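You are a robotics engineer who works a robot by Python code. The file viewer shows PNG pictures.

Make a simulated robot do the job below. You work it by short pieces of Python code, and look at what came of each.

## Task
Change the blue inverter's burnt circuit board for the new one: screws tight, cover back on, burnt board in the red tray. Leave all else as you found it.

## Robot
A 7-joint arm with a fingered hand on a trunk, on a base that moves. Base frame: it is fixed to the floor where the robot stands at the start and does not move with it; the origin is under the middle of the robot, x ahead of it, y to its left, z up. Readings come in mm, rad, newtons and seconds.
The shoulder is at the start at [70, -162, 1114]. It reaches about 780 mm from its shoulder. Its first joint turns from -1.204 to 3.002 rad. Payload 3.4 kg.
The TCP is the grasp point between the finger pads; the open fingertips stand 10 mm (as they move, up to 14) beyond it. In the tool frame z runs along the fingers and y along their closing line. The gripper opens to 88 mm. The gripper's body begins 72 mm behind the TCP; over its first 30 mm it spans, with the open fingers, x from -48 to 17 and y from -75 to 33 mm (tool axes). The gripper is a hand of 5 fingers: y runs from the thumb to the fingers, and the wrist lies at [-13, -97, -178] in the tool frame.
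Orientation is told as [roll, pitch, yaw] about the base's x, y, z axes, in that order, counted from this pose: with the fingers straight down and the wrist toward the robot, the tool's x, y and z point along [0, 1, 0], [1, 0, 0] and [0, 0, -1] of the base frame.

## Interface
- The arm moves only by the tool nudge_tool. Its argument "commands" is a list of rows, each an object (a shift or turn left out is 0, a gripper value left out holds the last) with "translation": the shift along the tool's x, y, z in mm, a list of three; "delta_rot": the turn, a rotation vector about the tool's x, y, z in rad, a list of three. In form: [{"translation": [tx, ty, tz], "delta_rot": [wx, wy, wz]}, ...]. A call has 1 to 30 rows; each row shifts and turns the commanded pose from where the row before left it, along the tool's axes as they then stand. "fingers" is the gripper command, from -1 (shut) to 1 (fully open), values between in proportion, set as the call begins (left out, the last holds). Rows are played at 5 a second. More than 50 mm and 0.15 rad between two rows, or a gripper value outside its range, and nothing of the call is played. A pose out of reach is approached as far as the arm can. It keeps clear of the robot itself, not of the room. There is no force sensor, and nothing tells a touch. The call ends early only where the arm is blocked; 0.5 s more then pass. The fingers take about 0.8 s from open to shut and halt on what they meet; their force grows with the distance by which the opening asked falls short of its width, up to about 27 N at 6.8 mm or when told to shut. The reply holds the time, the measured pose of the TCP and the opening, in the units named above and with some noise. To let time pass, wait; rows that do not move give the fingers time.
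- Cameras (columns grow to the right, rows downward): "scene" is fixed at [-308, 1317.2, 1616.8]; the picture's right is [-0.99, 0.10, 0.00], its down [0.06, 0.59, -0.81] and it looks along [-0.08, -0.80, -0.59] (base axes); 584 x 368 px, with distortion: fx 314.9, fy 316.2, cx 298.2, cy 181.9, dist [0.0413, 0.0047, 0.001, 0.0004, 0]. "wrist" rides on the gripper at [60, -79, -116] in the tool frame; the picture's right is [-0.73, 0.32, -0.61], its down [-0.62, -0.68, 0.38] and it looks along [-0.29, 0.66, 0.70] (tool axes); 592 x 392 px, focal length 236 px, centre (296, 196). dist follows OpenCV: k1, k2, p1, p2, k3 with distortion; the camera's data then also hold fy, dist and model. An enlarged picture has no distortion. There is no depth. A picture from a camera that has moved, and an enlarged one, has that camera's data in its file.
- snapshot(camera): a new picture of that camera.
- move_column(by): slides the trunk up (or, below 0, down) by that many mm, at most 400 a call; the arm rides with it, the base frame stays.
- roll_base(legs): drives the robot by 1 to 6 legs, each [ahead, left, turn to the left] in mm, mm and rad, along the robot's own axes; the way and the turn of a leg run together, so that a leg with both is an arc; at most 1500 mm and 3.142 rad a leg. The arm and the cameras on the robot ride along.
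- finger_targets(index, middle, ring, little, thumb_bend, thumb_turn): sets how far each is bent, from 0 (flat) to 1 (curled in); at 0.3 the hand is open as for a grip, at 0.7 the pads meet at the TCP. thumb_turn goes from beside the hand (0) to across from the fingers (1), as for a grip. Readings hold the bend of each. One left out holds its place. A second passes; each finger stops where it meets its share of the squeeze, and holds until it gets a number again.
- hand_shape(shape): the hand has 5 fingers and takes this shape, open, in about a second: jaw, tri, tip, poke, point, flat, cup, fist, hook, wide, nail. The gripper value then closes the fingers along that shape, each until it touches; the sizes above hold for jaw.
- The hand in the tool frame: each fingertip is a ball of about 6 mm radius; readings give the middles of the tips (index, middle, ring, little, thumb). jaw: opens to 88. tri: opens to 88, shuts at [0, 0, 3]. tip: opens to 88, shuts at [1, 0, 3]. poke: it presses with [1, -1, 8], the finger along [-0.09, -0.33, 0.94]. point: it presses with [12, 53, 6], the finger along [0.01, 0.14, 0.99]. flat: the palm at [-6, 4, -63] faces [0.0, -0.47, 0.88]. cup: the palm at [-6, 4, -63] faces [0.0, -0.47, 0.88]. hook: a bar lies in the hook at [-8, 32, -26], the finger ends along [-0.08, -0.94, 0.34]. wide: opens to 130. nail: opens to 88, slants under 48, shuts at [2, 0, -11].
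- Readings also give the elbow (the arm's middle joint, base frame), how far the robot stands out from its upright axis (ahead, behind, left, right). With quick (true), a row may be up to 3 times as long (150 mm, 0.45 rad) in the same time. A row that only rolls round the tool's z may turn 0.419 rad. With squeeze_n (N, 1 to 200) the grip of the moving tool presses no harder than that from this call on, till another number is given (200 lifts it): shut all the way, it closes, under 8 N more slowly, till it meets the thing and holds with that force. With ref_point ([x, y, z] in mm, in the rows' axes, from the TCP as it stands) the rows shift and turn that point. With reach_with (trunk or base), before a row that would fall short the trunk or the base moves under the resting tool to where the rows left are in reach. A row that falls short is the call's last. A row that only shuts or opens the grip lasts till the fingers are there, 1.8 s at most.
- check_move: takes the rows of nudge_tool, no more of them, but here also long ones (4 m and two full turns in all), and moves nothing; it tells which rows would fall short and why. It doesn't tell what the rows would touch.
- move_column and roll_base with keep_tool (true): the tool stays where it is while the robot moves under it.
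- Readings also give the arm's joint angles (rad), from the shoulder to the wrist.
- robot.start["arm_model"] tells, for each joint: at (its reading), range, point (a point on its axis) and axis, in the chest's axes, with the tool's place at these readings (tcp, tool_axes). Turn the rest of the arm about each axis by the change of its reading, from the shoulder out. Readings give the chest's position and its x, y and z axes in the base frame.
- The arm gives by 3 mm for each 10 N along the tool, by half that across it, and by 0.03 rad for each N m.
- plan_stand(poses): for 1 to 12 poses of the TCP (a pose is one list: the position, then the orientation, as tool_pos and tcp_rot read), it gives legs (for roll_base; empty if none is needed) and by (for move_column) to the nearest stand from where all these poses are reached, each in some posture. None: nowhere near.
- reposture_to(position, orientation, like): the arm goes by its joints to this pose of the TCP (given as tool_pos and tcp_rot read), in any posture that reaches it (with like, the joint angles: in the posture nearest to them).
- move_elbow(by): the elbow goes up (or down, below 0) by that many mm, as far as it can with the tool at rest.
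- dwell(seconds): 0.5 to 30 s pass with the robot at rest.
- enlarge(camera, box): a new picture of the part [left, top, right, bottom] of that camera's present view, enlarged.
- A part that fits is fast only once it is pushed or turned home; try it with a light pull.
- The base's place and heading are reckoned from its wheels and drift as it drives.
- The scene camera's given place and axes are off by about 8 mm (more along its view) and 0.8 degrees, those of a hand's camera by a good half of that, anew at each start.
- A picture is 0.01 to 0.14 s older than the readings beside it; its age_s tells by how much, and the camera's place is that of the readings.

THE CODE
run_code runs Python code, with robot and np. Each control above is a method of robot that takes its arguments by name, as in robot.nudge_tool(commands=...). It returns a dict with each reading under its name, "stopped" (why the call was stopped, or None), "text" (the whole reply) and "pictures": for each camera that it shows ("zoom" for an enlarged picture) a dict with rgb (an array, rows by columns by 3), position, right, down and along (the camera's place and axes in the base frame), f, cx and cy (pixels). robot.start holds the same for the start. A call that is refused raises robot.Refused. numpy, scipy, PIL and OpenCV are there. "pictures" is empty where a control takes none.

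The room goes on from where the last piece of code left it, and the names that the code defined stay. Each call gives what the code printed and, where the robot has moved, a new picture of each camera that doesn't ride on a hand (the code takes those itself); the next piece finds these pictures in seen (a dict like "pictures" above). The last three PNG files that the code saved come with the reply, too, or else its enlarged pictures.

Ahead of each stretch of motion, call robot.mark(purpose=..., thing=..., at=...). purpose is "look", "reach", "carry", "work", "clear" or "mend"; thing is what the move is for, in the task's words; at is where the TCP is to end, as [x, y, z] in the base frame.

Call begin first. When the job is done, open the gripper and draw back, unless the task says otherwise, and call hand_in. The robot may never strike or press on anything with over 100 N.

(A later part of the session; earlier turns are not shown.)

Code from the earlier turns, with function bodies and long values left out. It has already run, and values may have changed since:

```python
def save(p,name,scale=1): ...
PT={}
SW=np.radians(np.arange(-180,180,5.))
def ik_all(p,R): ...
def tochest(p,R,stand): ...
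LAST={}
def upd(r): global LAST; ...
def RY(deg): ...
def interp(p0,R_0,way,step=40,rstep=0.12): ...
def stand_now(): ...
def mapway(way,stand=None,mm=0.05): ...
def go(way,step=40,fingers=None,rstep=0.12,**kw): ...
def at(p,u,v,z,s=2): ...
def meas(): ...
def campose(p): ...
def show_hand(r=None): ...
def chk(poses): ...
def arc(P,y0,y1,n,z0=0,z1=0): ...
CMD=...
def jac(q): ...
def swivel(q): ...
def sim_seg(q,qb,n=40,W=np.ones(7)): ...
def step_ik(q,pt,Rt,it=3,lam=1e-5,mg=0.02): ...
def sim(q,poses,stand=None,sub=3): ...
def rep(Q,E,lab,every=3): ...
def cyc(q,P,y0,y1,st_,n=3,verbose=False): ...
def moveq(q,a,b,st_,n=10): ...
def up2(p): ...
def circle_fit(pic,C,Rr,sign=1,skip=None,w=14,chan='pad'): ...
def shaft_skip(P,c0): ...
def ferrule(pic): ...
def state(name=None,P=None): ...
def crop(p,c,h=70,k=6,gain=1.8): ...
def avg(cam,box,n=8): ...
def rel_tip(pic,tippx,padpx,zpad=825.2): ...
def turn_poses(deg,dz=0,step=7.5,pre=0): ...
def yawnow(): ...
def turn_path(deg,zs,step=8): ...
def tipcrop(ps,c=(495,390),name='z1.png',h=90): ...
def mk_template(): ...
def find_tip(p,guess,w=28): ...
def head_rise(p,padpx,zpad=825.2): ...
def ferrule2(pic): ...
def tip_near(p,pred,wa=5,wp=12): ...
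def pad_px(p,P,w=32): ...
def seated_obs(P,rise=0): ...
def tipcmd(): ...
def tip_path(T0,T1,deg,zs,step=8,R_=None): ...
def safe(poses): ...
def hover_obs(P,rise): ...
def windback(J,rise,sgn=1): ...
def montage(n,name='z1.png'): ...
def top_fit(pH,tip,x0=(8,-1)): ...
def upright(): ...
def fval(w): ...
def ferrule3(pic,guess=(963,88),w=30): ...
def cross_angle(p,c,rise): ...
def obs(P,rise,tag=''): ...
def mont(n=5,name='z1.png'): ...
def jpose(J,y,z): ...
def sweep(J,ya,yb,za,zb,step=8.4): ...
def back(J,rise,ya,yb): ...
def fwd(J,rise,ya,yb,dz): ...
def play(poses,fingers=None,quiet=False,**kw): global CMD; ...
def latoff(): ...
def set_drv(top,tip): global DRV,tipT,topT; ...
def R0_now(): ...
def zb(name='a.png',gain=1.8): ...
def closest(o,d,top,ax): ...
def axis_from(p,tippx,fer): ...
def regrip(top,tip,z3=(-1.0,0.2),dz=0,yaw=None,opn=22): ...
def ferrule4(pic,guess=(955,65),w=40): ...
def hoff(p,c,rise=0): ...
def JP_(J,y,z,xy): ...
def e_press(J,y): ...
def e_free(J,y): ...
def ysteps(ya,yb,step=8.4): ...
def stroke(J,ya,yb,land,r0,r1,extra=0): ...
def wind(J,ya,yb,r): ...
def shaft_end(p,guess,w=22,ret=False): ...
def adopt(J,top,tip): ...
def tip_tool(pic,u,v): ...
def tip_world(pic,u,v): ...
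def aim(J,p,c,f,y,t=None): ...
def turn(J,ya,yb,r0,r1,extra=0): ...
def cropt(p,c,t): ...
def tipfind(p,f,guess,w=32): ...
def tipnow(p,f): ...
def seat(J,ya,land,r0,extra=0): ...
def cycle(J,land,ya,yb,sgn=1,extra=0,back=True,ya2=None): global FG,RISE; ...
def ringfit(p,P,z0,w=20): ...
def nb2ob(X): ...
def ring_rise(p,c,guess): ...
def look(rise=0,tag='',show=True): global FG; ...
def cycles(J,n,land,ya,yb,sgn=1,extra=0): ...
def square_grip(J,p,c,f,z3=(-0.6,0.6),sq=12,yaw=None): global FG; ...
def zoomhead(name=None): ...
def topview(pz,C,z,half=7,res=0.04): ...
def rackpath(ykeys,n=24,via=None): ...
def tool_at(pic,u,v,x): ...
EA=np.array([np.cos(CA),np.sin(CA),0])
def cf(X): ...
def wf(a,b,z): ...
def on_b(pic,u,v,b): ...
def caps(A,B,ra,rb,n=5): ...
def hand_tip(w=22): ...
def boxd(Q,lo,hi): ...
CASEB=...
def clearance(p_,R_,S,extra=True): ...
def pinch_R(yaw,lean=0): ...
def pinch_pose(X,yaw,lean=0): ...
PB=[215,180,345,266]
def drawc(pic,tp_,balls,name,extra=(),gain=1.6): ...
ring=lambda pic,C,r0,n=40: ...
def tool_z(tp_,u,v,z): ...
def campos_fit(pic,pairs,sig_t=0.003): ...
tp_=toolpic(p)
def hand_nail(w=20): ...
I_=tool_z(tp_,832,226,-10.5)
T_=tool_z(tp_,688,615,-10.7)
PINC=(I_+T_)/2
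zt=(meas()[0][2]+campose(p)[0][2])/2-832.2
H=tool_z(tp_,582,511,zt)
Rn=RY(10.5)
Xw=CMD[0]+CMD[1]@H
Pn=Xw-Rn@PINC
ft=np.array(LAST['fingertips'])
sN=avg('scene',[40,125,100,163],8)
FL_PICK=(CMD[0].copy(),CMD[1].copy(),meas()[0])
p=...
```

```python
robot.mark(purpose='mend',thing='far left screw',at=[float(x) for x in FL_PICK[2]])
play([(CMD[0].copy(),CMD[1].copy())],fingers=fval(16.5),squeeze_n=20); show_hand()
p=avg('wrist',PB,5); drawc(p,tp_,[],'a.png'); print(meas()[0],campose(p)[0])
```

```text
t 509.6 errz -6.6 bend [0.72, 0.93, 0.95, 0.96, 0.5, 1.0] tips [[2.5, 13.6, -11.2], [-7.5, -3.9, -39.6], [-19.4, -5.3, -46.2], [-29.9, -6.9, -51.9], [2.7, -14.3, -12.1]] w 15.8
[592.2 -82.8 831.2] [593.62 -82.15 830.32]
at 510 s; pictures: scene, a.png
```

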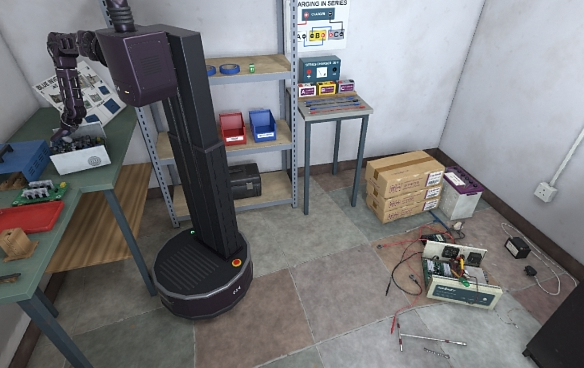

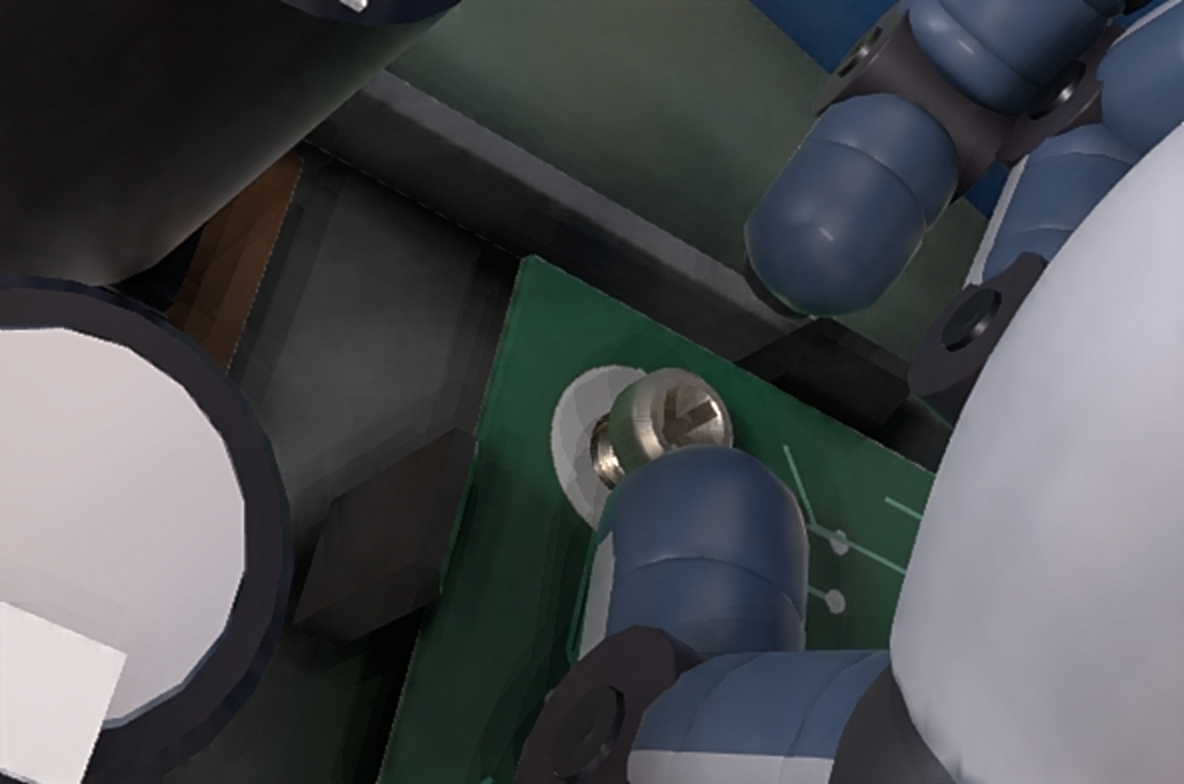

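```python
I_=tool_z(tp_,820,241,-11.2); T_=tool_z(tp_,708,546,-12.0); PINC=(I_+T_)/2; print(I_,T_,PINC)
zt=(meas()[0][2]+campose(p)[0][2])/2-832.3; H=tool_z(tp_,690,412,zt); Pd=tool_z(tp_,607,452,zt+7.1); print(H,Pd)
d=(H+Pd)/2-PINC; d[2]=0; print(d)
go([(CMD[0]+CMD[1]@d+[0,0,-3],CMD[1],3),(CMD[0]+CMD[1]@d+[0,0,-10.5],CMD[1],3)])
p=avg('wrist',PB,5); print(meas()[0],campose(p)[0]); show_hand()
drawc(p,tp_,[(I_,5.5),(T_,6.3)],'a.png',ring(tp_,PINC+[0,0,0],3.6))
```

```text
[  3.72  14.34 -11.2 ] [  2.75 -13.3  -12.  ] [  3.23   0.52 -11.6 ]
[ 3.21  1.87 -1.54] [ 4.85 -0.58  5.56]
[0.8  0.12 0.  ]
 t 511.0 errz -7.7[593.  -80.2 819.6] [593.6  -82.32 820.11]
 bend [0.72, 0.93, 0.95, 0.96, 0.5, 1.0] tips [[2.5, 13.6, -11.2], [-7.5, -3.9, -39.6], [-19.4, -5.3, -46.2], [-31.5, -6.5, -52.0], [2.7, -14.3, -12.1]] w 16.6
at 511 s; pictures: scene, a.png
```

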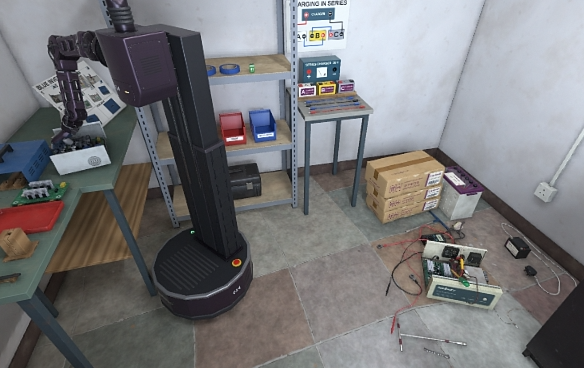

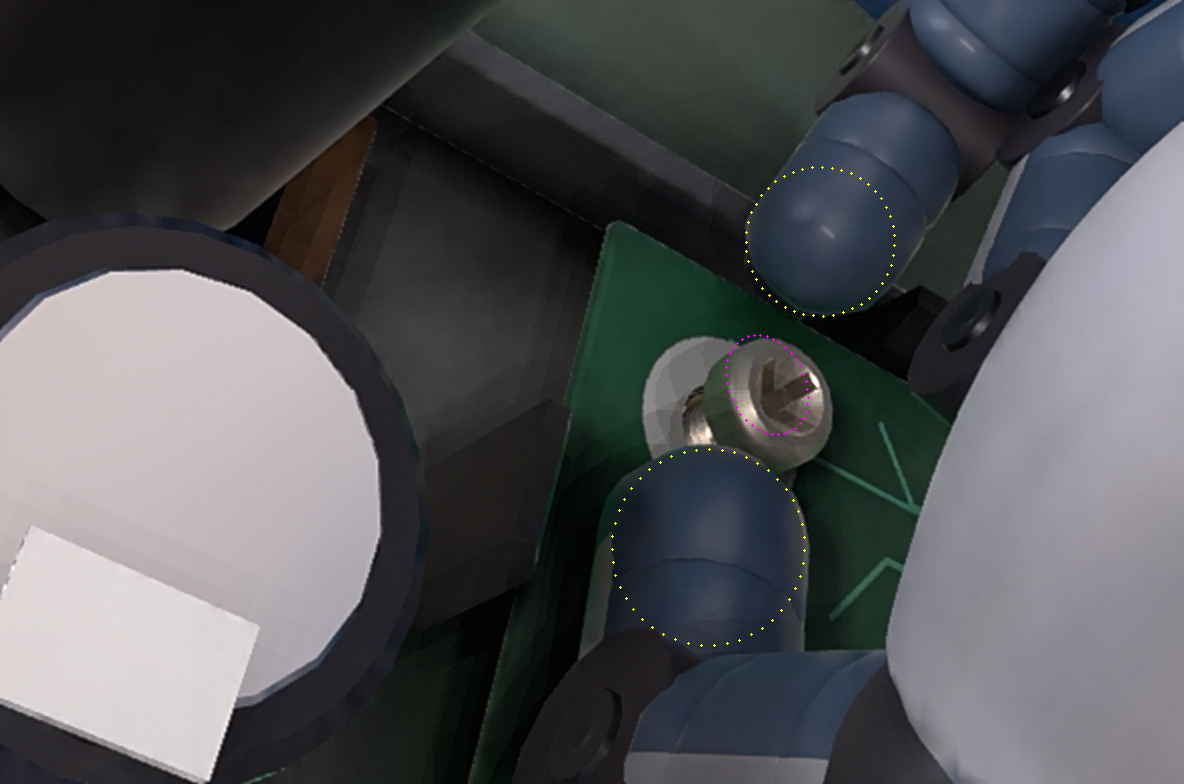

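```python
P1=(CMD[0]+CMD[1]@[-1.0,0,0],CMD[1].copy())
play([P1]); play([P1,P1,P1,P1],fingers=-1,squeeze_n=5); show_hand(); print(meas()[0])
p=avg('wrist',PB,4); drawc(p,tp_,[],'a.png')
```

```text
t 511.5 errz -7.2 t 513.7 errz -4.5 bend [0.75, 0.99, 1.0, 1.0, 0.5, 1.0] tips [[3.1, 6.9, -10.6], [-6.7, -1.0, -46.8], [-21.1, -5.4, -52.6], [-30.7, -5.6, -57.3], [2.7, -10.8, -11.8]] w 5.8
[594.2 -80.9 822.8]
at 514 s; pictures: scene, a.png
```

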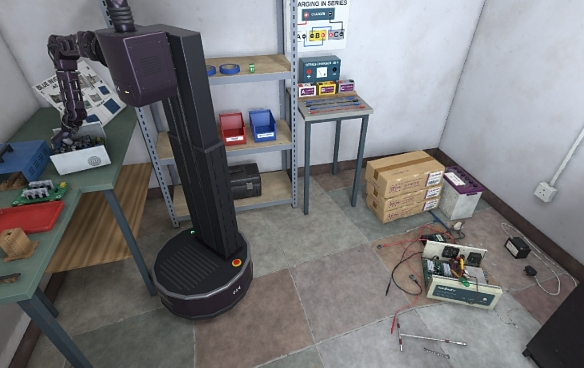

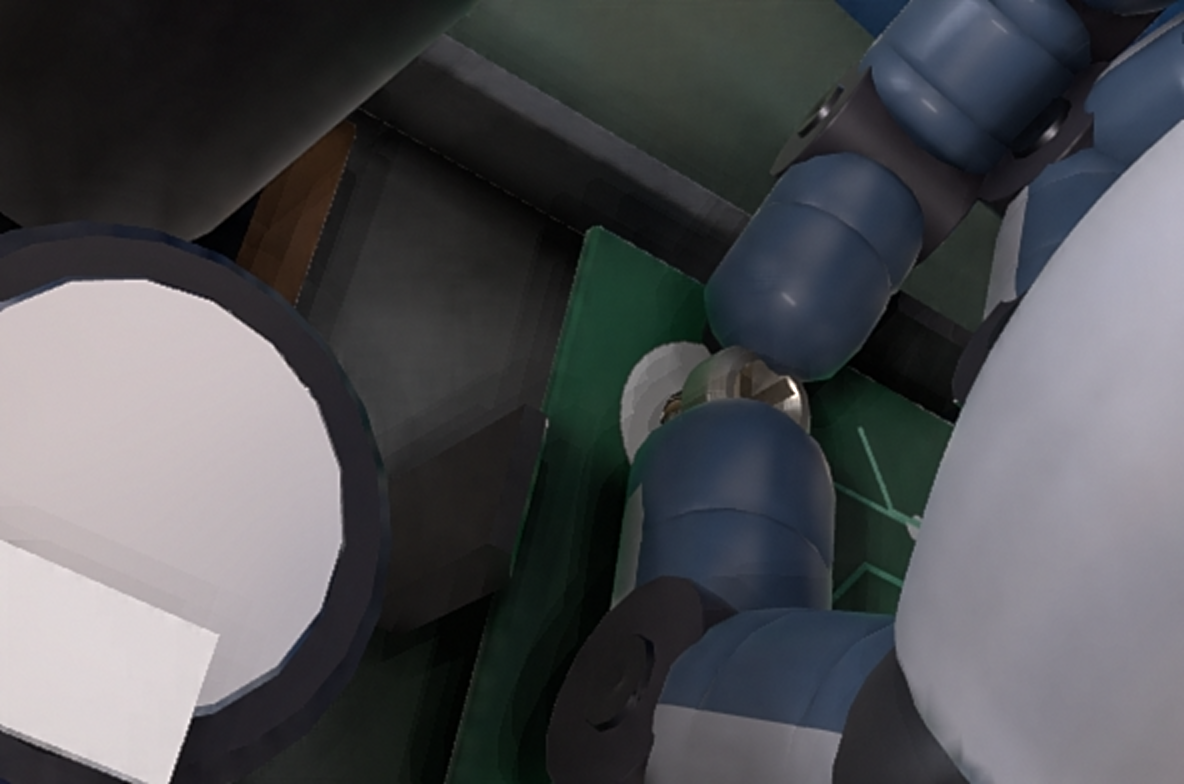

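```python
FL_PICK=(CMD[0].copy(),CMD[1].copy(),meas()[0])
robot.mark(purpose='carry',thing='far left screw',at=[float(x) for x in np.r_[PT['sh2'][:2],812]])
go([(CMD[0]+[0,0,12],CMD[1])],step=6); show_hand(); print(meas()[0])
p=avg('wrist',PB,5); drawc(p,tp_,[],'a.png')
```

```text
t 514.6 errz -6.1 bend [0.76, 0.99, 1.0, 1.0, 0.52, 1.0] tips [[4.0, 3.7, -11.5], [-6.7, -1.0, -46.8], [-20.8, -4.1, -54.0], [-31.9, -4.5, -57.9], [3.5, -6.8, -13.0]] w 1.2
[593.4 -80.7 833.2]
at 515 s; pictures: scene, a.png
```

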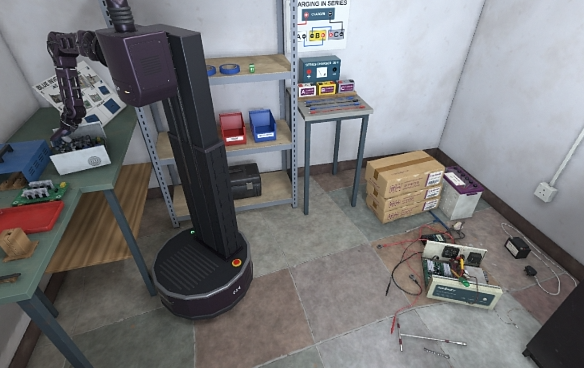

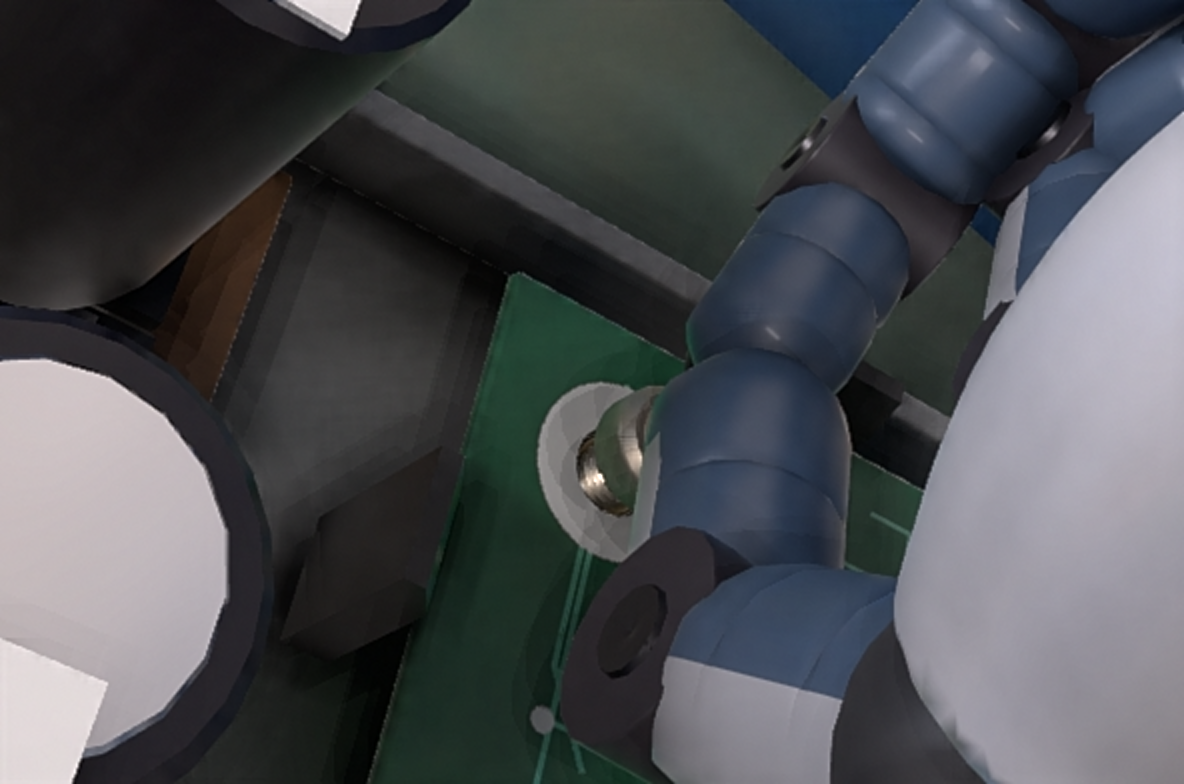

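```python
BC=wf(-68.5,40.8,0); print(BC)
qn=LAST['joint angles']
way=[(CMD[0]+[0,0,45],CMD[1],25),(np.r_[(CMD[0][:2]+BC[:2])/2,925],RY(50)),(np.r_[BC[:2],935],RY(112.6)),(np.r_[BC[:2],860],RY(112.6),15)]
ps=interp(*CMD,way,step=35,rstep=0.14); Q,E=sim(qn,ps); print(len(ps),'maxE %.1f'%E.max(),'maxdq %.2f'%abs(np.diff(Q,axis=0)).max(),Q[-6],Q[-1]); chk(ps)
way2=[(np.r_[BC[:2],975],RY(112.6),30),(np.array([575,60,985.]),RY(108)),(np.array([565,355,960.]),RY(97.6)),(np.array([565,355,838.]),RY(97.6))]
ps2=interp(*ps[-1],way2,step=35,rstep=0.14); Q2,E2=sim(Q[-1],ps2); rep(Q2,E2,np.arange(len(Q2)),2)
mapway([(np.array([565,355,838.]),RY(97.6)),(np.array([563.5,200,842.]),RY(97.6)),(np.r_[BC[:2],855],RY(112.6))])
```

```text
[ 544.57 -144.07    0.  ]
20 maxE 19.7 maxdq 1.17 [ 2.02  2.08 -2.38  1.36 -1.06  1.34  1.16] [ 2.35  2.22 -2.55  1.25 -1.29  1.39  1.11]
every row is in reach
     0 [ 2.31  2.16 -2.55  1.23 -1.22  1.39  1.11] sw  -93 m 0.02 dq 0.13 e 0.7
     2 [ 2.04  2.11 -2.32  1.39 -1.11  1.39  1.2 ] sw  -97 m 0.02 dq 0.15 e 0.0
     4 [ 1.9   2.06 -2.2   1.54 -1.05  1.32  1.34] sw  -99 m 0.09 dq 0.10 e 0.0
     6 [ 1.94  1.96 -2.27  1.66 -1.06  1.16  1.54] sw -100 m 0.25 dq 0.09 e 0.0
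     8 [ 1.98  1.8  -2.37  1.73 -1.04  0.98  1.7 ] sw -103 m 0.19 dq 0.11 e 0.0
    10 [ 1.97  1.59 -2.48  1.77 -0.97  0.76  1.83] sw -111 m 0.09 dq 0.12 e 0.0
    12 [ 1.9   1.36 -2.51  1.78 -0.88  0.53  1.94] sw -119 m 0.06 dq 0.11 e 0.0
    14 [ 1.81  1.14 -2.48  1.74 -0.82  0.37  2.07] sw -124 m 0.08 dq 0.11 e 0.0
    16 [ 1.75  0.92 -2.46  1.64 -0.76  0.27  2.19] sw -128 m 0.11 dq 0.10 e 0.0
    18 [ 1.7   0.72 -2.42  1.5  -0.7   0.24  2.28] sw -130 m 0.14 dq 0.11 e 0.0
    20 [ 1.46  0.7  -2.28  1.34 -0.69  0.23  2.17] sw -126 m 0.29 dq 0.13 e 0.0
    22 [ 1.21  0.64 -2.07  1.12 -0.67  0.29  2.  ] sw -120 m 0.49 dq 0.00 e 0.0
[565. 355. 838.] [ 0.  0. 98.] ........#bb###########################......
[564. 200. 842.] [ 0.  0. 98.] ........#b#####################.............
[ 545. -144.  855.] [  0.   0. 113.] ..bbbbb###########..........................
at 515 s; pictures: scene
```

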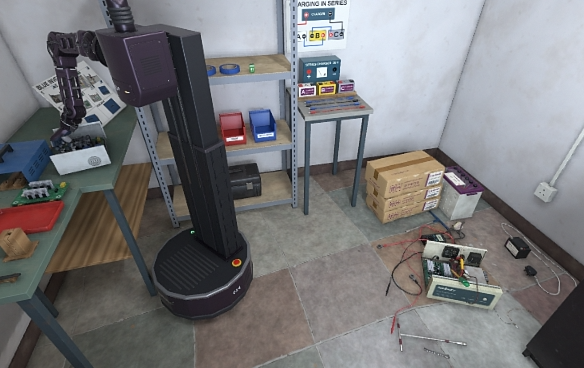

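```python
st=stand_now()
def best_margin(p_,R_,stand,branch=None):
    q,m=ik_all(*tochest(np.array(p_,float),R_,stand))
    if q is None: return -9,None
    m=m.copy(); m[(q[...,5]<0) if branch=='+' else (q[...,5]>0) if branch=='-' else np.zeros(m.shape,bool)]=-9
    m[:,(np.degrees(SW)%360<150)|(np.degrees(SW)%360>300)]=-9 if False else m[:,(np.degrees(SW)%360<150)|(np.degrees(SW)%360>300)]
    i=np.unravel_index(m.argmax(),m.shape); return m[i],q[i]
print(np.degrees(SW[:6]),len(SW))
for dz in (60,30,0,-50,-100,-150):
    s_=(*st[:3],st[3]+dz); row=[]
    for lean in (-15,0,15):
        R_=pinch_R(112.6,lean); m,q=best_margin(np.r_[BC[:2],855],R_,s_,'+'); row.append((lean,round(m,2),None if q is None else (round(swivel(q)),np.round(q,1))))
    print(dz,row)
for y in (112.6,-67.4): mapway([(np.r_[BC[:2],855],RY(y))],mm=0.02)
mapway([(np.array([565,355,838.]),RY(-82.4)),(np.array([563.5,200,842.]),RY(-82.4))],mm=0.02)
```

```text
[-180. -175. -170. -165. -160. -155.] 72
60 [(-15, -9, None), (0, np.float64(0.33), (-160, array([ 0.1,  1.3, -1.4,  0.8, -0. ,  1.1,  0.5]))), (15, np.float64(0.49), (-155, array([-0.4,  1.3, -0.8,  0.9,  0.1,  0.9,  0.2])))]
30 [(-15, np.float64(0.1), (-170, array([ 0.5,  1.2, -2. ,  0.6,  0. ,  1.3,  0.7]))), (0, np.float64(0.39), (-160, array([ 0. ,  1.4, -1.3,  1. , -0. ,  1. ,  0.5]))), (15, np.float64(0.52), (-160, array([-0.6,  1.4, -0.7,  1.1,  0.2,  0.9,  0.1])))]
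0 [(-15, np.float64(0.18), (-170, array([ 0.8,  1.3, -2.2,  0.8,  0. ,  1.2,  0.7]))), (0, np.float64(0.42), (-160, array([-0.2,  1.5, -1.1,  1.1, -0. ,  1. ,  0.5]))), (15, np.float64(0.49), (-175, array([ 0.6,  1.5, -2.1,  1.2,  0.5,  0.9, -0.1])))]
-50 [(-15, np.float64(0.19), (-150, array([-0. ,  1.5, -1.1,  1.1, -0.3,  1.2,  0.9]))), (0, np.float64(0.44), (-160, array([ 0.4,  1.7, -1.6,  1.3, -0. ,  1. ,  0.5]))), (15, np.float64(0.56), (-165, array([ 0.6,  1.7, -2. ,  1.4,  0.3,  0.9,  0.1])))]
-100 [(-15, np.float64(0.22), (-170, array([-0.7,  1.8, -0.7,  1.2,  0. ,  1.2,  0.7]))), (0, np.float64(0.42), (-160, array([ 0.2,  1.8, -1.5,  1.4, -0. ,  1. ,  0.5]))), (15, np.float64(0.56), (-155, array([ 0.7,  1.9, -1.9,  1.5,  0.1,  0.9,  0.3])))]
-150 [(-15, np.float64(0.18), (-170, array([-0.4,  1.9, -1. ,  1.3,  0. ,  1.2,  0.7]))), (0, np.float64(0.38), (-160, array([ 0.2,  2. , -1.4,  1.5, -0. ,  1. ,  0.6]))), (15, np.float64(0.52), (-150, array([ 0.7,  2. , -1.8,  1.6, -0. ,  0.9,  0.4])))]
[ 545. -144.  855.] [  0.   0. 113.] ..bbbbb###########..........................
[ 545. -144.  855.] [  0.   0. -67.] .......#######.......................#######
[565. 355. 838.] [  0.   0. -82.] ............................................
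[564. 200. 842.] [  0.   0. -82.] ........bbbb................................
at 515 s; pictures: none, as the robot has not moved
```

```python
print(qn,swivel(qn))
for nm,way in dict(a=[(CMD[0]+[0,0,45],CMD[1],25),(np.r_[BC[:2],935],RY(20)),(np.r_[BC[:2],945],RY(112.6))],
   b=[(CMD[0]+[0,0,45],CMD[1],25),(np.r_[BC[:2],945],RY(112.6))],
   c=[(CMD[0]+[0,0,45],CMD[1],25),(np.r_[BC[:2]+[10,20],965],RY(35)),(np.r_[BC[:2],945],RY(112.6))],
   d=[(CMD[0]+[0,0,45],CMD[1],25),(np.r_[BC[:2]+[10,20],945],RY(30)),(np.r_[BC[:2],945],RY(70)),(np.r_[BC[:2],925],RY(112.6))]).items():
    ps=interp(*CMD,way+[(np.r_[BC[:2],860],RY(112.6),15)],step=35,rstep=0.14); Q,E=sim(qn,ps); print(nm,len(ps),'maxE %.1f'%E.max(),'maxdq %.2f'%abs(np.diff(Q,axis=0)).max(),Q[-1],round(swivel(Q[-1])))
```

```text
[0.293, 1.534, -1.59, 1.712, -0.499, -0.602, 2.599] -157.89801875338222
a 23 maxE 32.1 maxdq 0.52 [ 2.35  2.22 -2.55  1.25 -1.29  1.39  1.11] -90
b 21 maxE 32.5 maxdq 1.03 [ 2.35  2.22 -2.55  1.25 -1.29  1.39  1.11] -90
c 22 maxE 18.2 maxdq 0.67 [ 2.35  2.22 -2.55  1.25 -1.29  1.39  1.11] -90
d 21 maxE 18.2 maxdq 0.99 [ 2.35  2.22 -2.55  1.25 -1.29  1.39  1.11] -90
at 515 s; pictures: none, as the robot has not moved
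```

```python
robot.mark(purpose='reach',thing='burnt board',at=[float(x) for x in np.r_[BC[:2],855]])
go([(CMD[0]+[0,0,15],CMD[1],15),(CMD[0]+[-8,-8,70],RY(16),28)],squeeze_n=200)
r=upd(robot.hand_shape(shape='tri')); show_hand()
way=[(np.r_[BC[:2]+[15,25],940],RY(50)),(np.r_[BC[:2]+[0,3],935],RY(112.6))]
ps=interp(*CMD,way,step=35,rstep=0.14); safe(ps); play(ps,fingers=fval(82)); show_hand()
print(LAST['joint angles'],swivel(LAST['joint angles']),LAST['elbow'],meas()[0]-CMD[0])
w=avg('wrist',[0,0,592,392],4); save(w,'a.png',2)
s=avg('scene',[30,95,130,160],8); save(s,'b.png',2)
```

```text
t 515.9 errz -7.7 bend [0.32, 0.33, 0.97, 0.98, 0.34, 0.98] tips [[6.8, 46.0, 2.7], [-8.1, 47.4, 4.8], [-21.1, -5.0, -49.3], [-30.6, -6.7, -55.3], [0.3, -47.1, 1.7]] w 81.0
 t 522.4 errz -7.4 bend [0.32, 0.32, 0.95, 0.96, 0.24, 0.97] tips [[6.8, 47.5, 2.6], [-8.2, 47.5, 4.6], [-20.6, -6.1, -47.3], [-30.4, -7.5, -51.6], [-0.4, -48.2, 1.9]] w 83.9
[0.588, 1.747, -1.761, 1.344, -0.126, 0.993, 0.579] -154.77858574109243 [444.1, -197.9, 1320.9] [ 1.73 -2.63 -7.4 ]
at 522 s; pictures: scene, a.png, b.png
```

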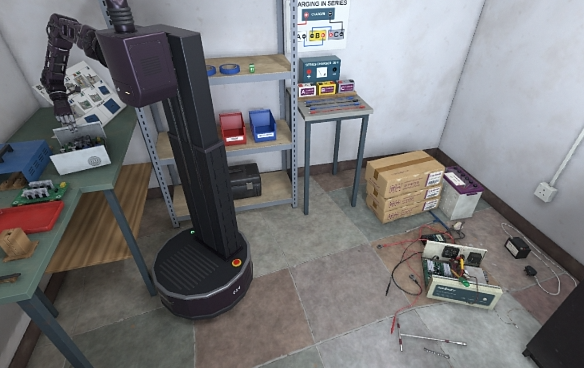

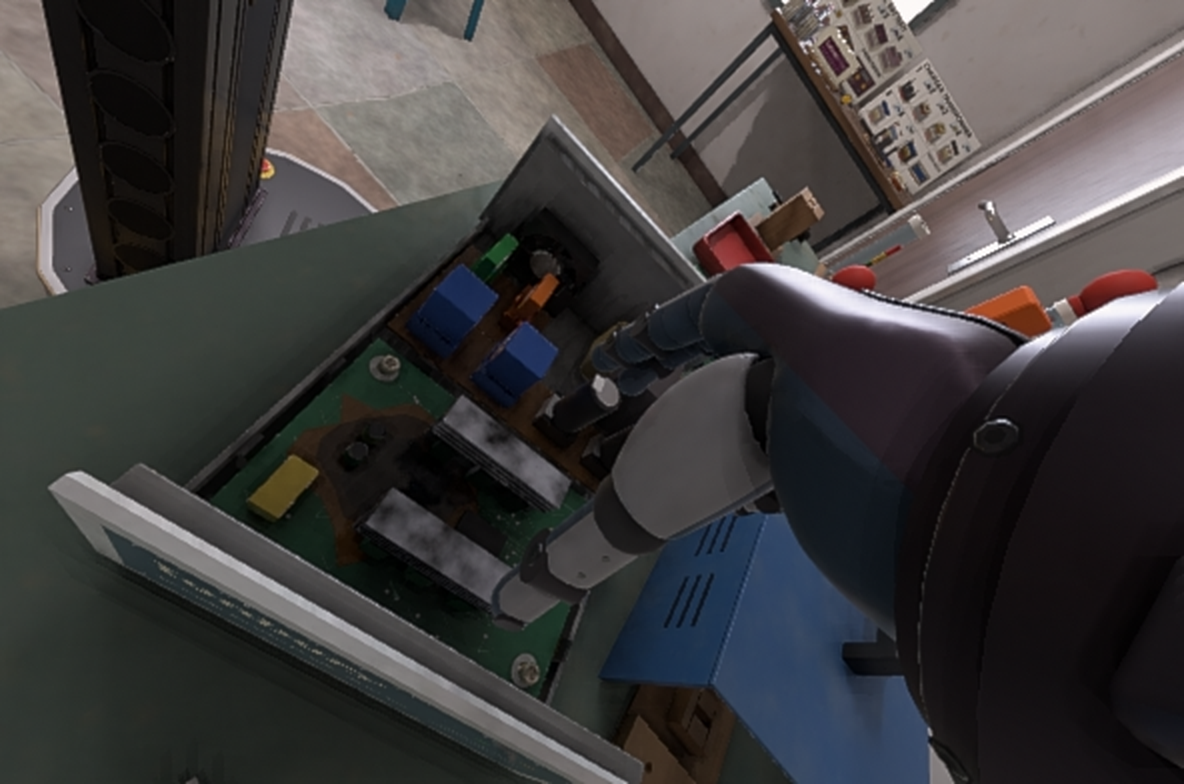

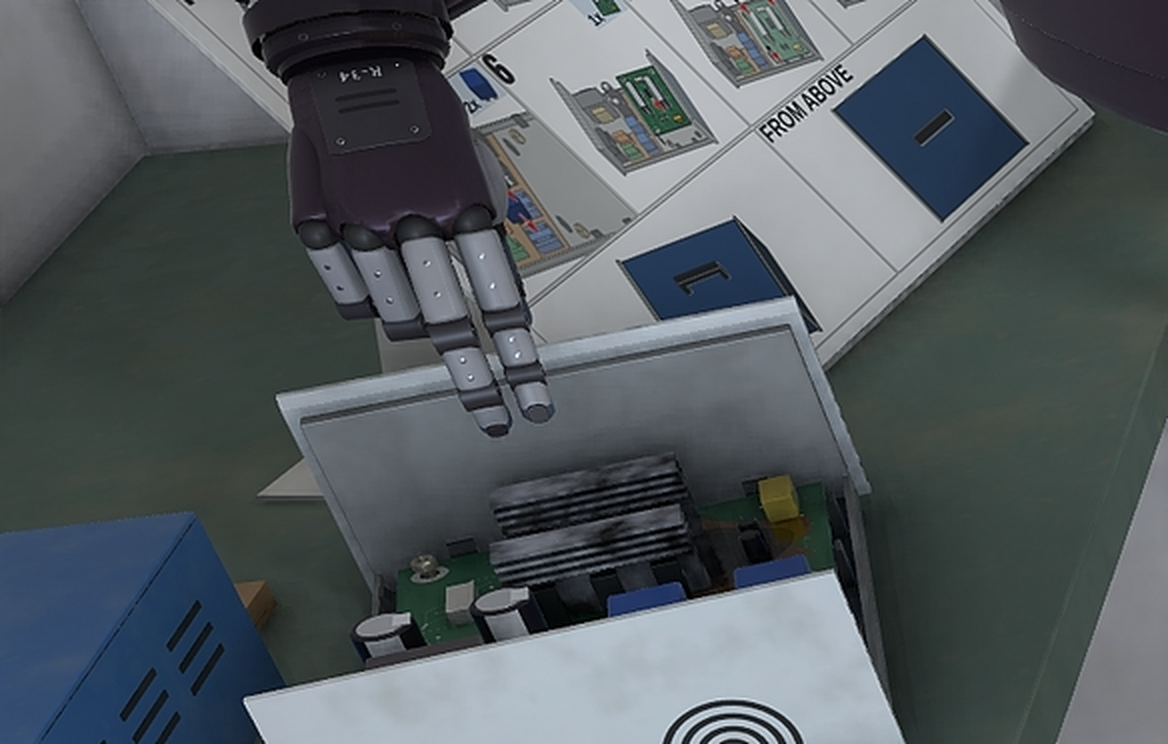

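```python
pG=avg('wrist',[140,160,350,299],6); q=dict(pG); q['rgb']=np.clip(pG['rgb']*1.8,0,255); save(q,'a.png',2)
pG2=avg('wrist',[90,215,300,354],6); q=dict(pG2); q['rgb']=np.clip(pG2['rgb']*1.8,0,255); save(q,'b.png',2)
```

```text
at 522 s; pictures: a.png, b.png
```

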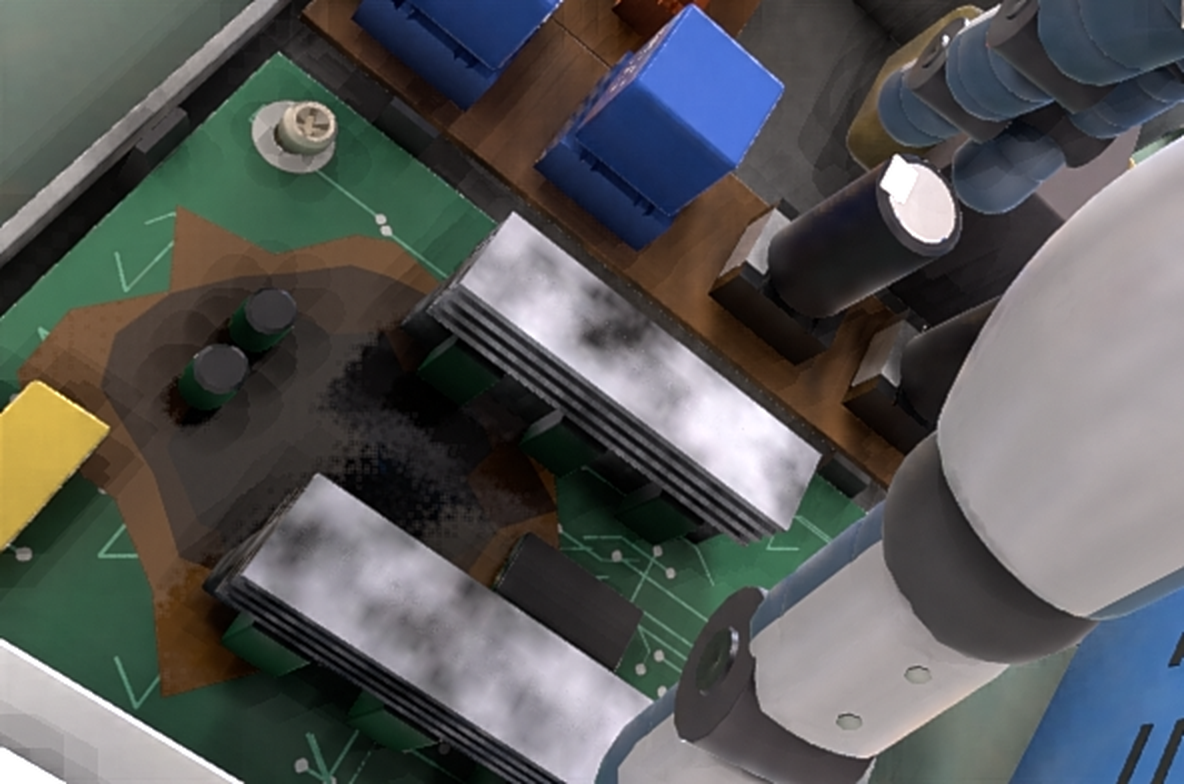

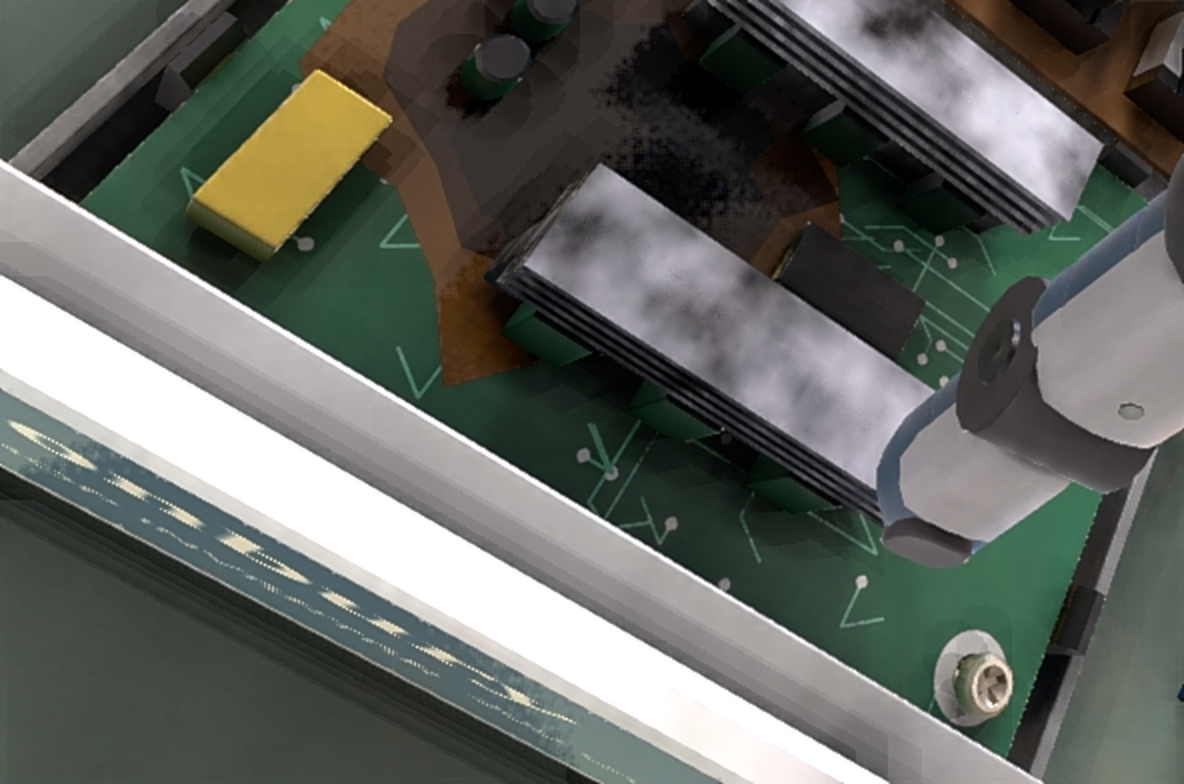

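```python
import inspect
w=robot.snapshot(camera='wrist')['pictures']['wrist']; save(w,'w.png',2)
s=robot.snapshot(camera='scene')['pictures']['scene']; save(s,'s.png',2)
print(CASEB)
save(pG,'pG.png',2)
```

```text
{'panel': ((-157, 99.5, 800), (23, 108, 893)), 'panelo': ((-164, 107, 800), (29, 116, 901)), 'lpanel': ((-164, -160, 800), (29, -143, 902)), 'hs1': ((-104, 2, 825), (-34, 22, 861)), 'hs2': ((-104, 55, 825), (-34, 76, 861)), 'conn': ((-31, 26, 825), (-9, 37, 838)), 'relay1': ((-102, -68, 810), (-72, -36, 862)), 'relay2': ((-150, -68, 810), (-112, -36, 862)), 'cap1': ((-12, -60, 810), (10, -38, 868)), 'cap2': ((-52, -60, 810), (-30, -38, 868)), 'trafo': ((-55, -140, 810), (8, -78, 880)), 'board': ((-150, -12, 800), (12, 94, 825.2)), 'yel': ((-141, 68, 825), (-125, 88, 843)), 'tabL': ((-27, -17, 810), (-13, -12.5, 832)), 'tabL2': ((-124, -17, 810), (-110, -12.5, 832)), 'tabR': ((-20, 94, 810), (-7, 99, 832)), 'tabF': ((12.5, 12, 810), (17, 25, 832)), 'tabF2': ((12.5, 56, 810), (17, 70, 832)), 'tabN': ((-154, 12, 810), (-149, 25, 832))}
at 522 s; pictures: w.png, s.png, pG.png
```

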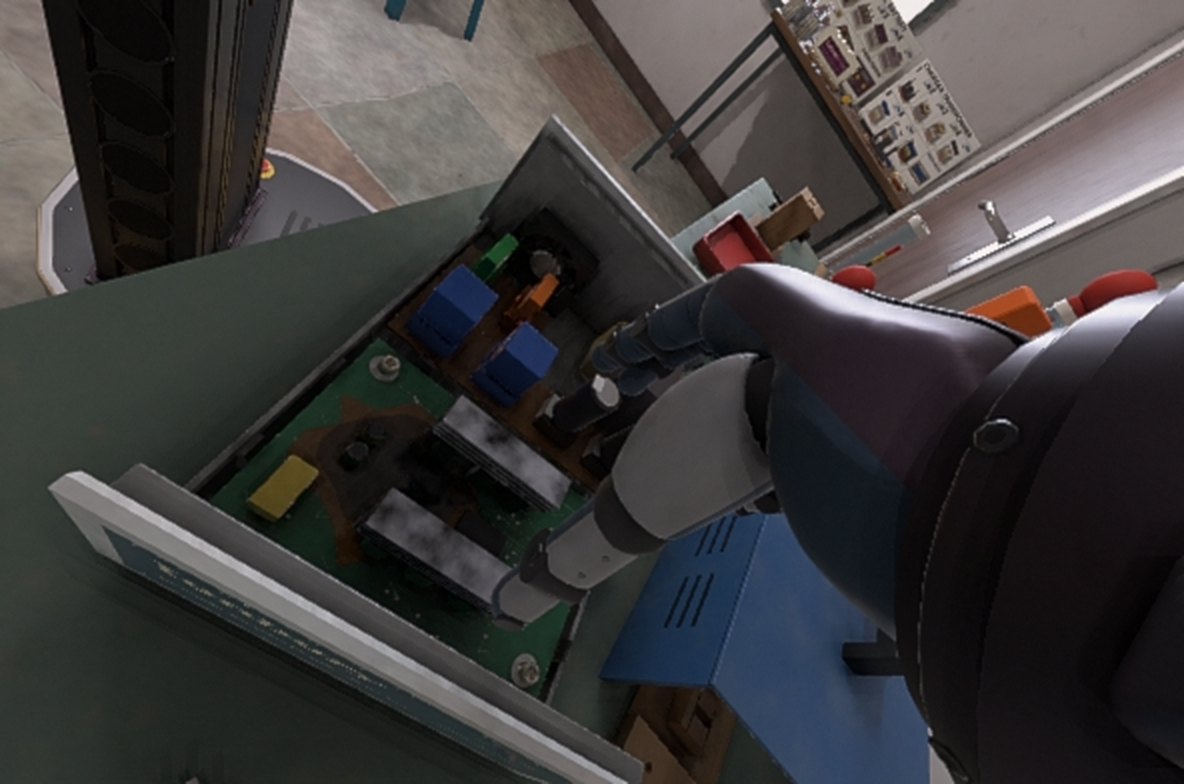

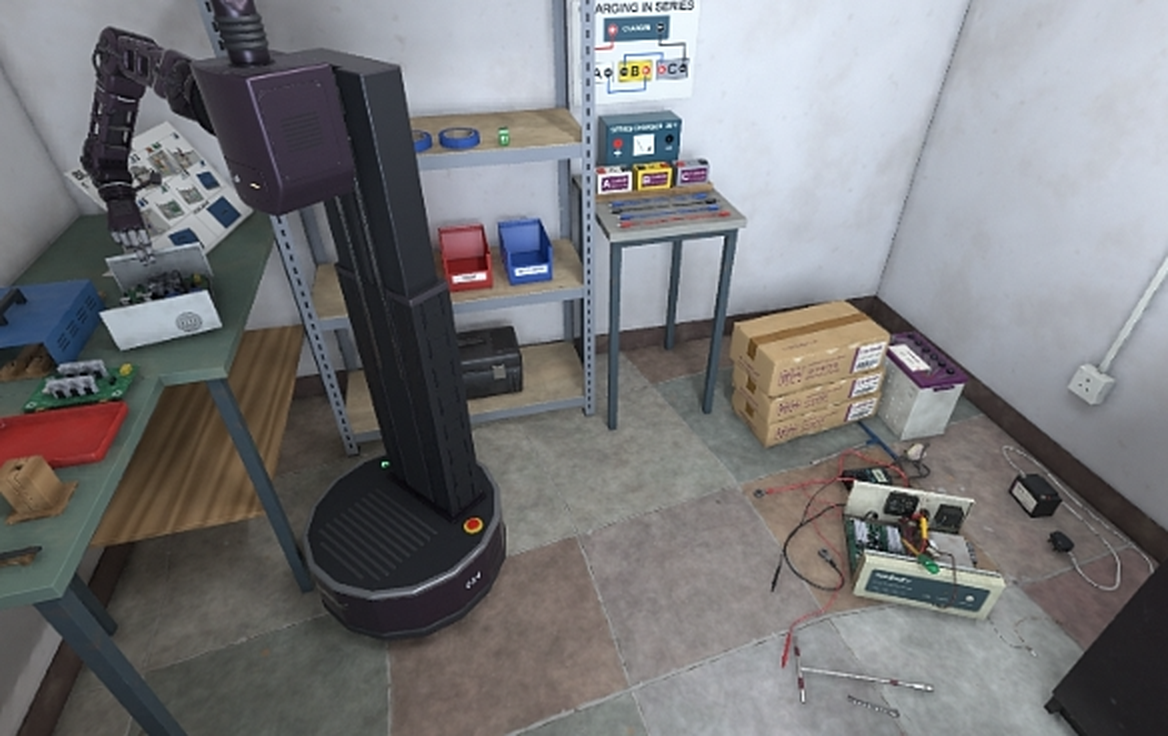

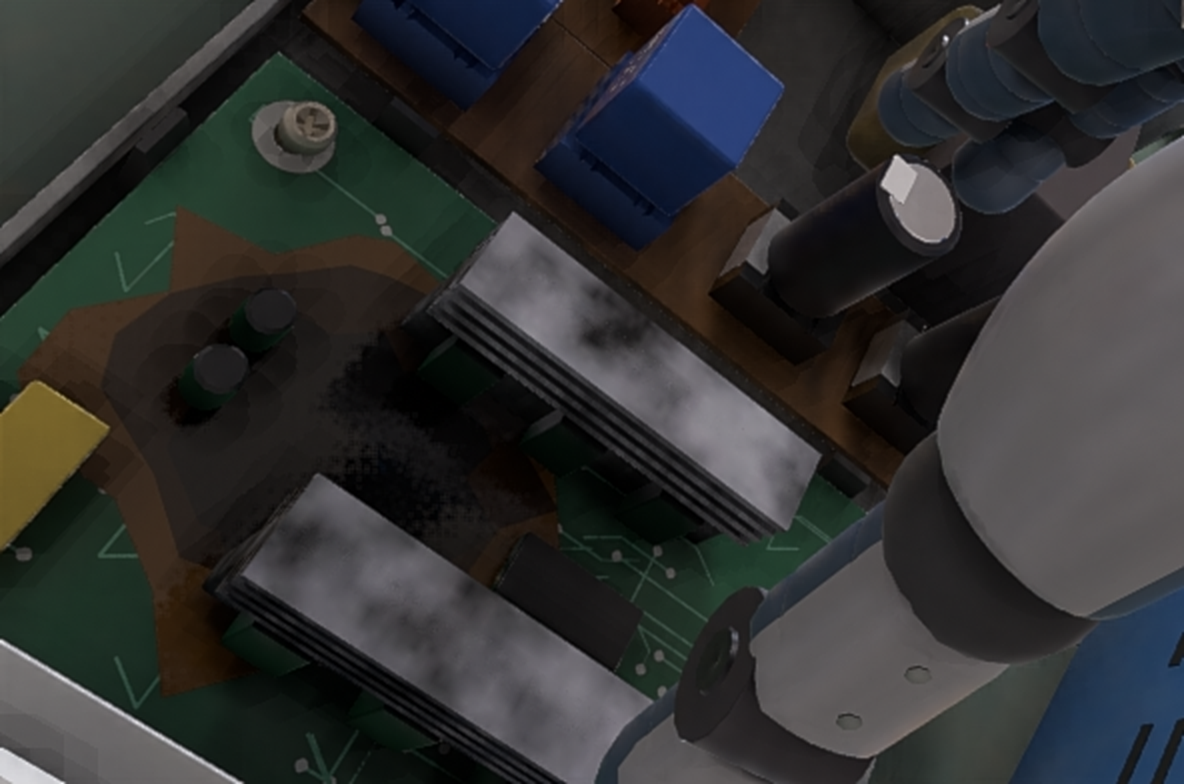

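```python
np.set_printoptions(precision=2,suppress=True)
p_,R_=meas()
for n,(u,v),z in [('hs1NL',(514,212),860),('hs1NR',(459,282),860),('hs1FL',(822,454),860),('hs1FR',(789,530),860),('hs2NL',(319,473),860),('hs2NR',(241,574),860),('NLpad',(293,137),825.2),('NLcorner',(279,52),825.2)]:
    X=at(pG,u,v,z); print(n,X,cf(X),(X-p_)@R_)
X=at(pG2,971,678,825.2); print(X,cf(X))
print(cf(p_),cf(CMD[0]),cf([544.6,-144.1,0]))
print([k for k in PT])
```

```text
hs1NL [ 499.9  -126.11  860.  ] [-102.84    7.05  860.  ] [36.48 34.1  67.37]
hs1NR [ 505.96 -141.03  860.  ] [-102.98   23.15  860.  ] [36.87 18.   67.24]
hs1FL [562.39 -99.05 860.  ] [-34.75   6.09 860.  ] [-31.61  33.99  68.32]
hs1FR [ 568.81 -113.63  860.  ] [-34.42  22.01 860.  ] [-31.68  18.06  68.2 ]
hs2NL [ 520.48 -173.97  860.  ] [-102.23   59.14  860.  ] [ 36.69 -18.    66.95]
hs2NR [ 526.61 -188.88  860.  ] [-102.3    75.27  860.  ] [ 37.01 -34.12  66.82]
NLpad [ 465.71 -133.61  825.2 ] [-137.29    0.84  825.2 ] [ 71.31  40.57 101.74]
NLcorner [ 450.29 -127.27  825.2 ] [-149.09  -10.94  825.2 ] [ 82.93  52.53 101.67]
[ 623.45 -154.3   825.2 ] [  0.4   80.56 825.2 ]
[-66.76  41.12 927.6 ] [-67.35  38.03 935.  ] [-68.48  40.84   0.  ]
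['blockbase', 'case_bf', 'case_bn', 'case_tf', 'fan', 'nb_cFL', 'nb_cNR', 'nb_hFL', 'nb_hFR', 'nb_hNL', 'nb_cFR', 'nb_cNL', 'rk_FL', 'rk_FR', 'rk_bNR', 'rk_g', 'rk_o', 'sh1', 'sh2', 'sh3', 'wt_FL', 'wt_NL', 'cov_FL', 'hs1_FL', 'hs1_FR', 'hs1_NL', 'hs1_NR', 'hs2_FL', 'hs2_FR', 'hs2_NL', 'hs2_NR', 'g_top', 'o_top', 'case_tR', 'cv_FL', 'cv_NL', 'leg', 'ob_cFR', 'ob_pFR', 'ob_sFR', 'ob_cFL', 'ob_pFL', 'ob_sFL', 'ob_v1', 'ob_v2', 'ob_v3', 'ob_v4', 'ob_v5', 'ob_cNL', 'ob_pNL']
at 522 s; pictures: none, as the robot has not moved
```

```python
QUIET=False
tgt=CMD[0]-EA*1.5; tgt[2]=865.5
robot.mark(purpose='reach',thing='burnt circuit board',at=[544.6,-144.1,856])
P=interp(*CMD,[(np.r_[tgt[:2],885],CMD[1],25),(tgt,CMD[1],10)])
safe(P); r=play(P,fingers=fval(76.5)); show_hand()
p_,R_=meas(); print(cf(p_))
pH=avg('wrist',[130,130,400,310],4); save(pH,'pH.png',2)
w=robot.snapshot(camera='wrist')['pictures']['wrist']; save(w,'w.png',2)
```

```text
t 523.9 pos [545.9, -142.6, 857.4] err [ 2.72 -0.95 -8.1 ] [ 0.64 -0.48  0.61] w 75.8 q [0.52, 1.522, -1.871, 1.117, 0.086, 0.997, 0.405] h 1300.1
 bend [0.36, 0.35, 0.95, 0.96, 0.36, 0.98] tips [[6.9, 44.5, 2.7], [-7.0, 44.6, 3.5], [-20.6, -6.1, -47.3], [-30.4, -7.5, -51.6], [0.1, -44.5, 2.1]] w 75.8
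[-66.71  39.96 857.4 ]
at 524 s; pictures: scene, pH.png, w.png
```

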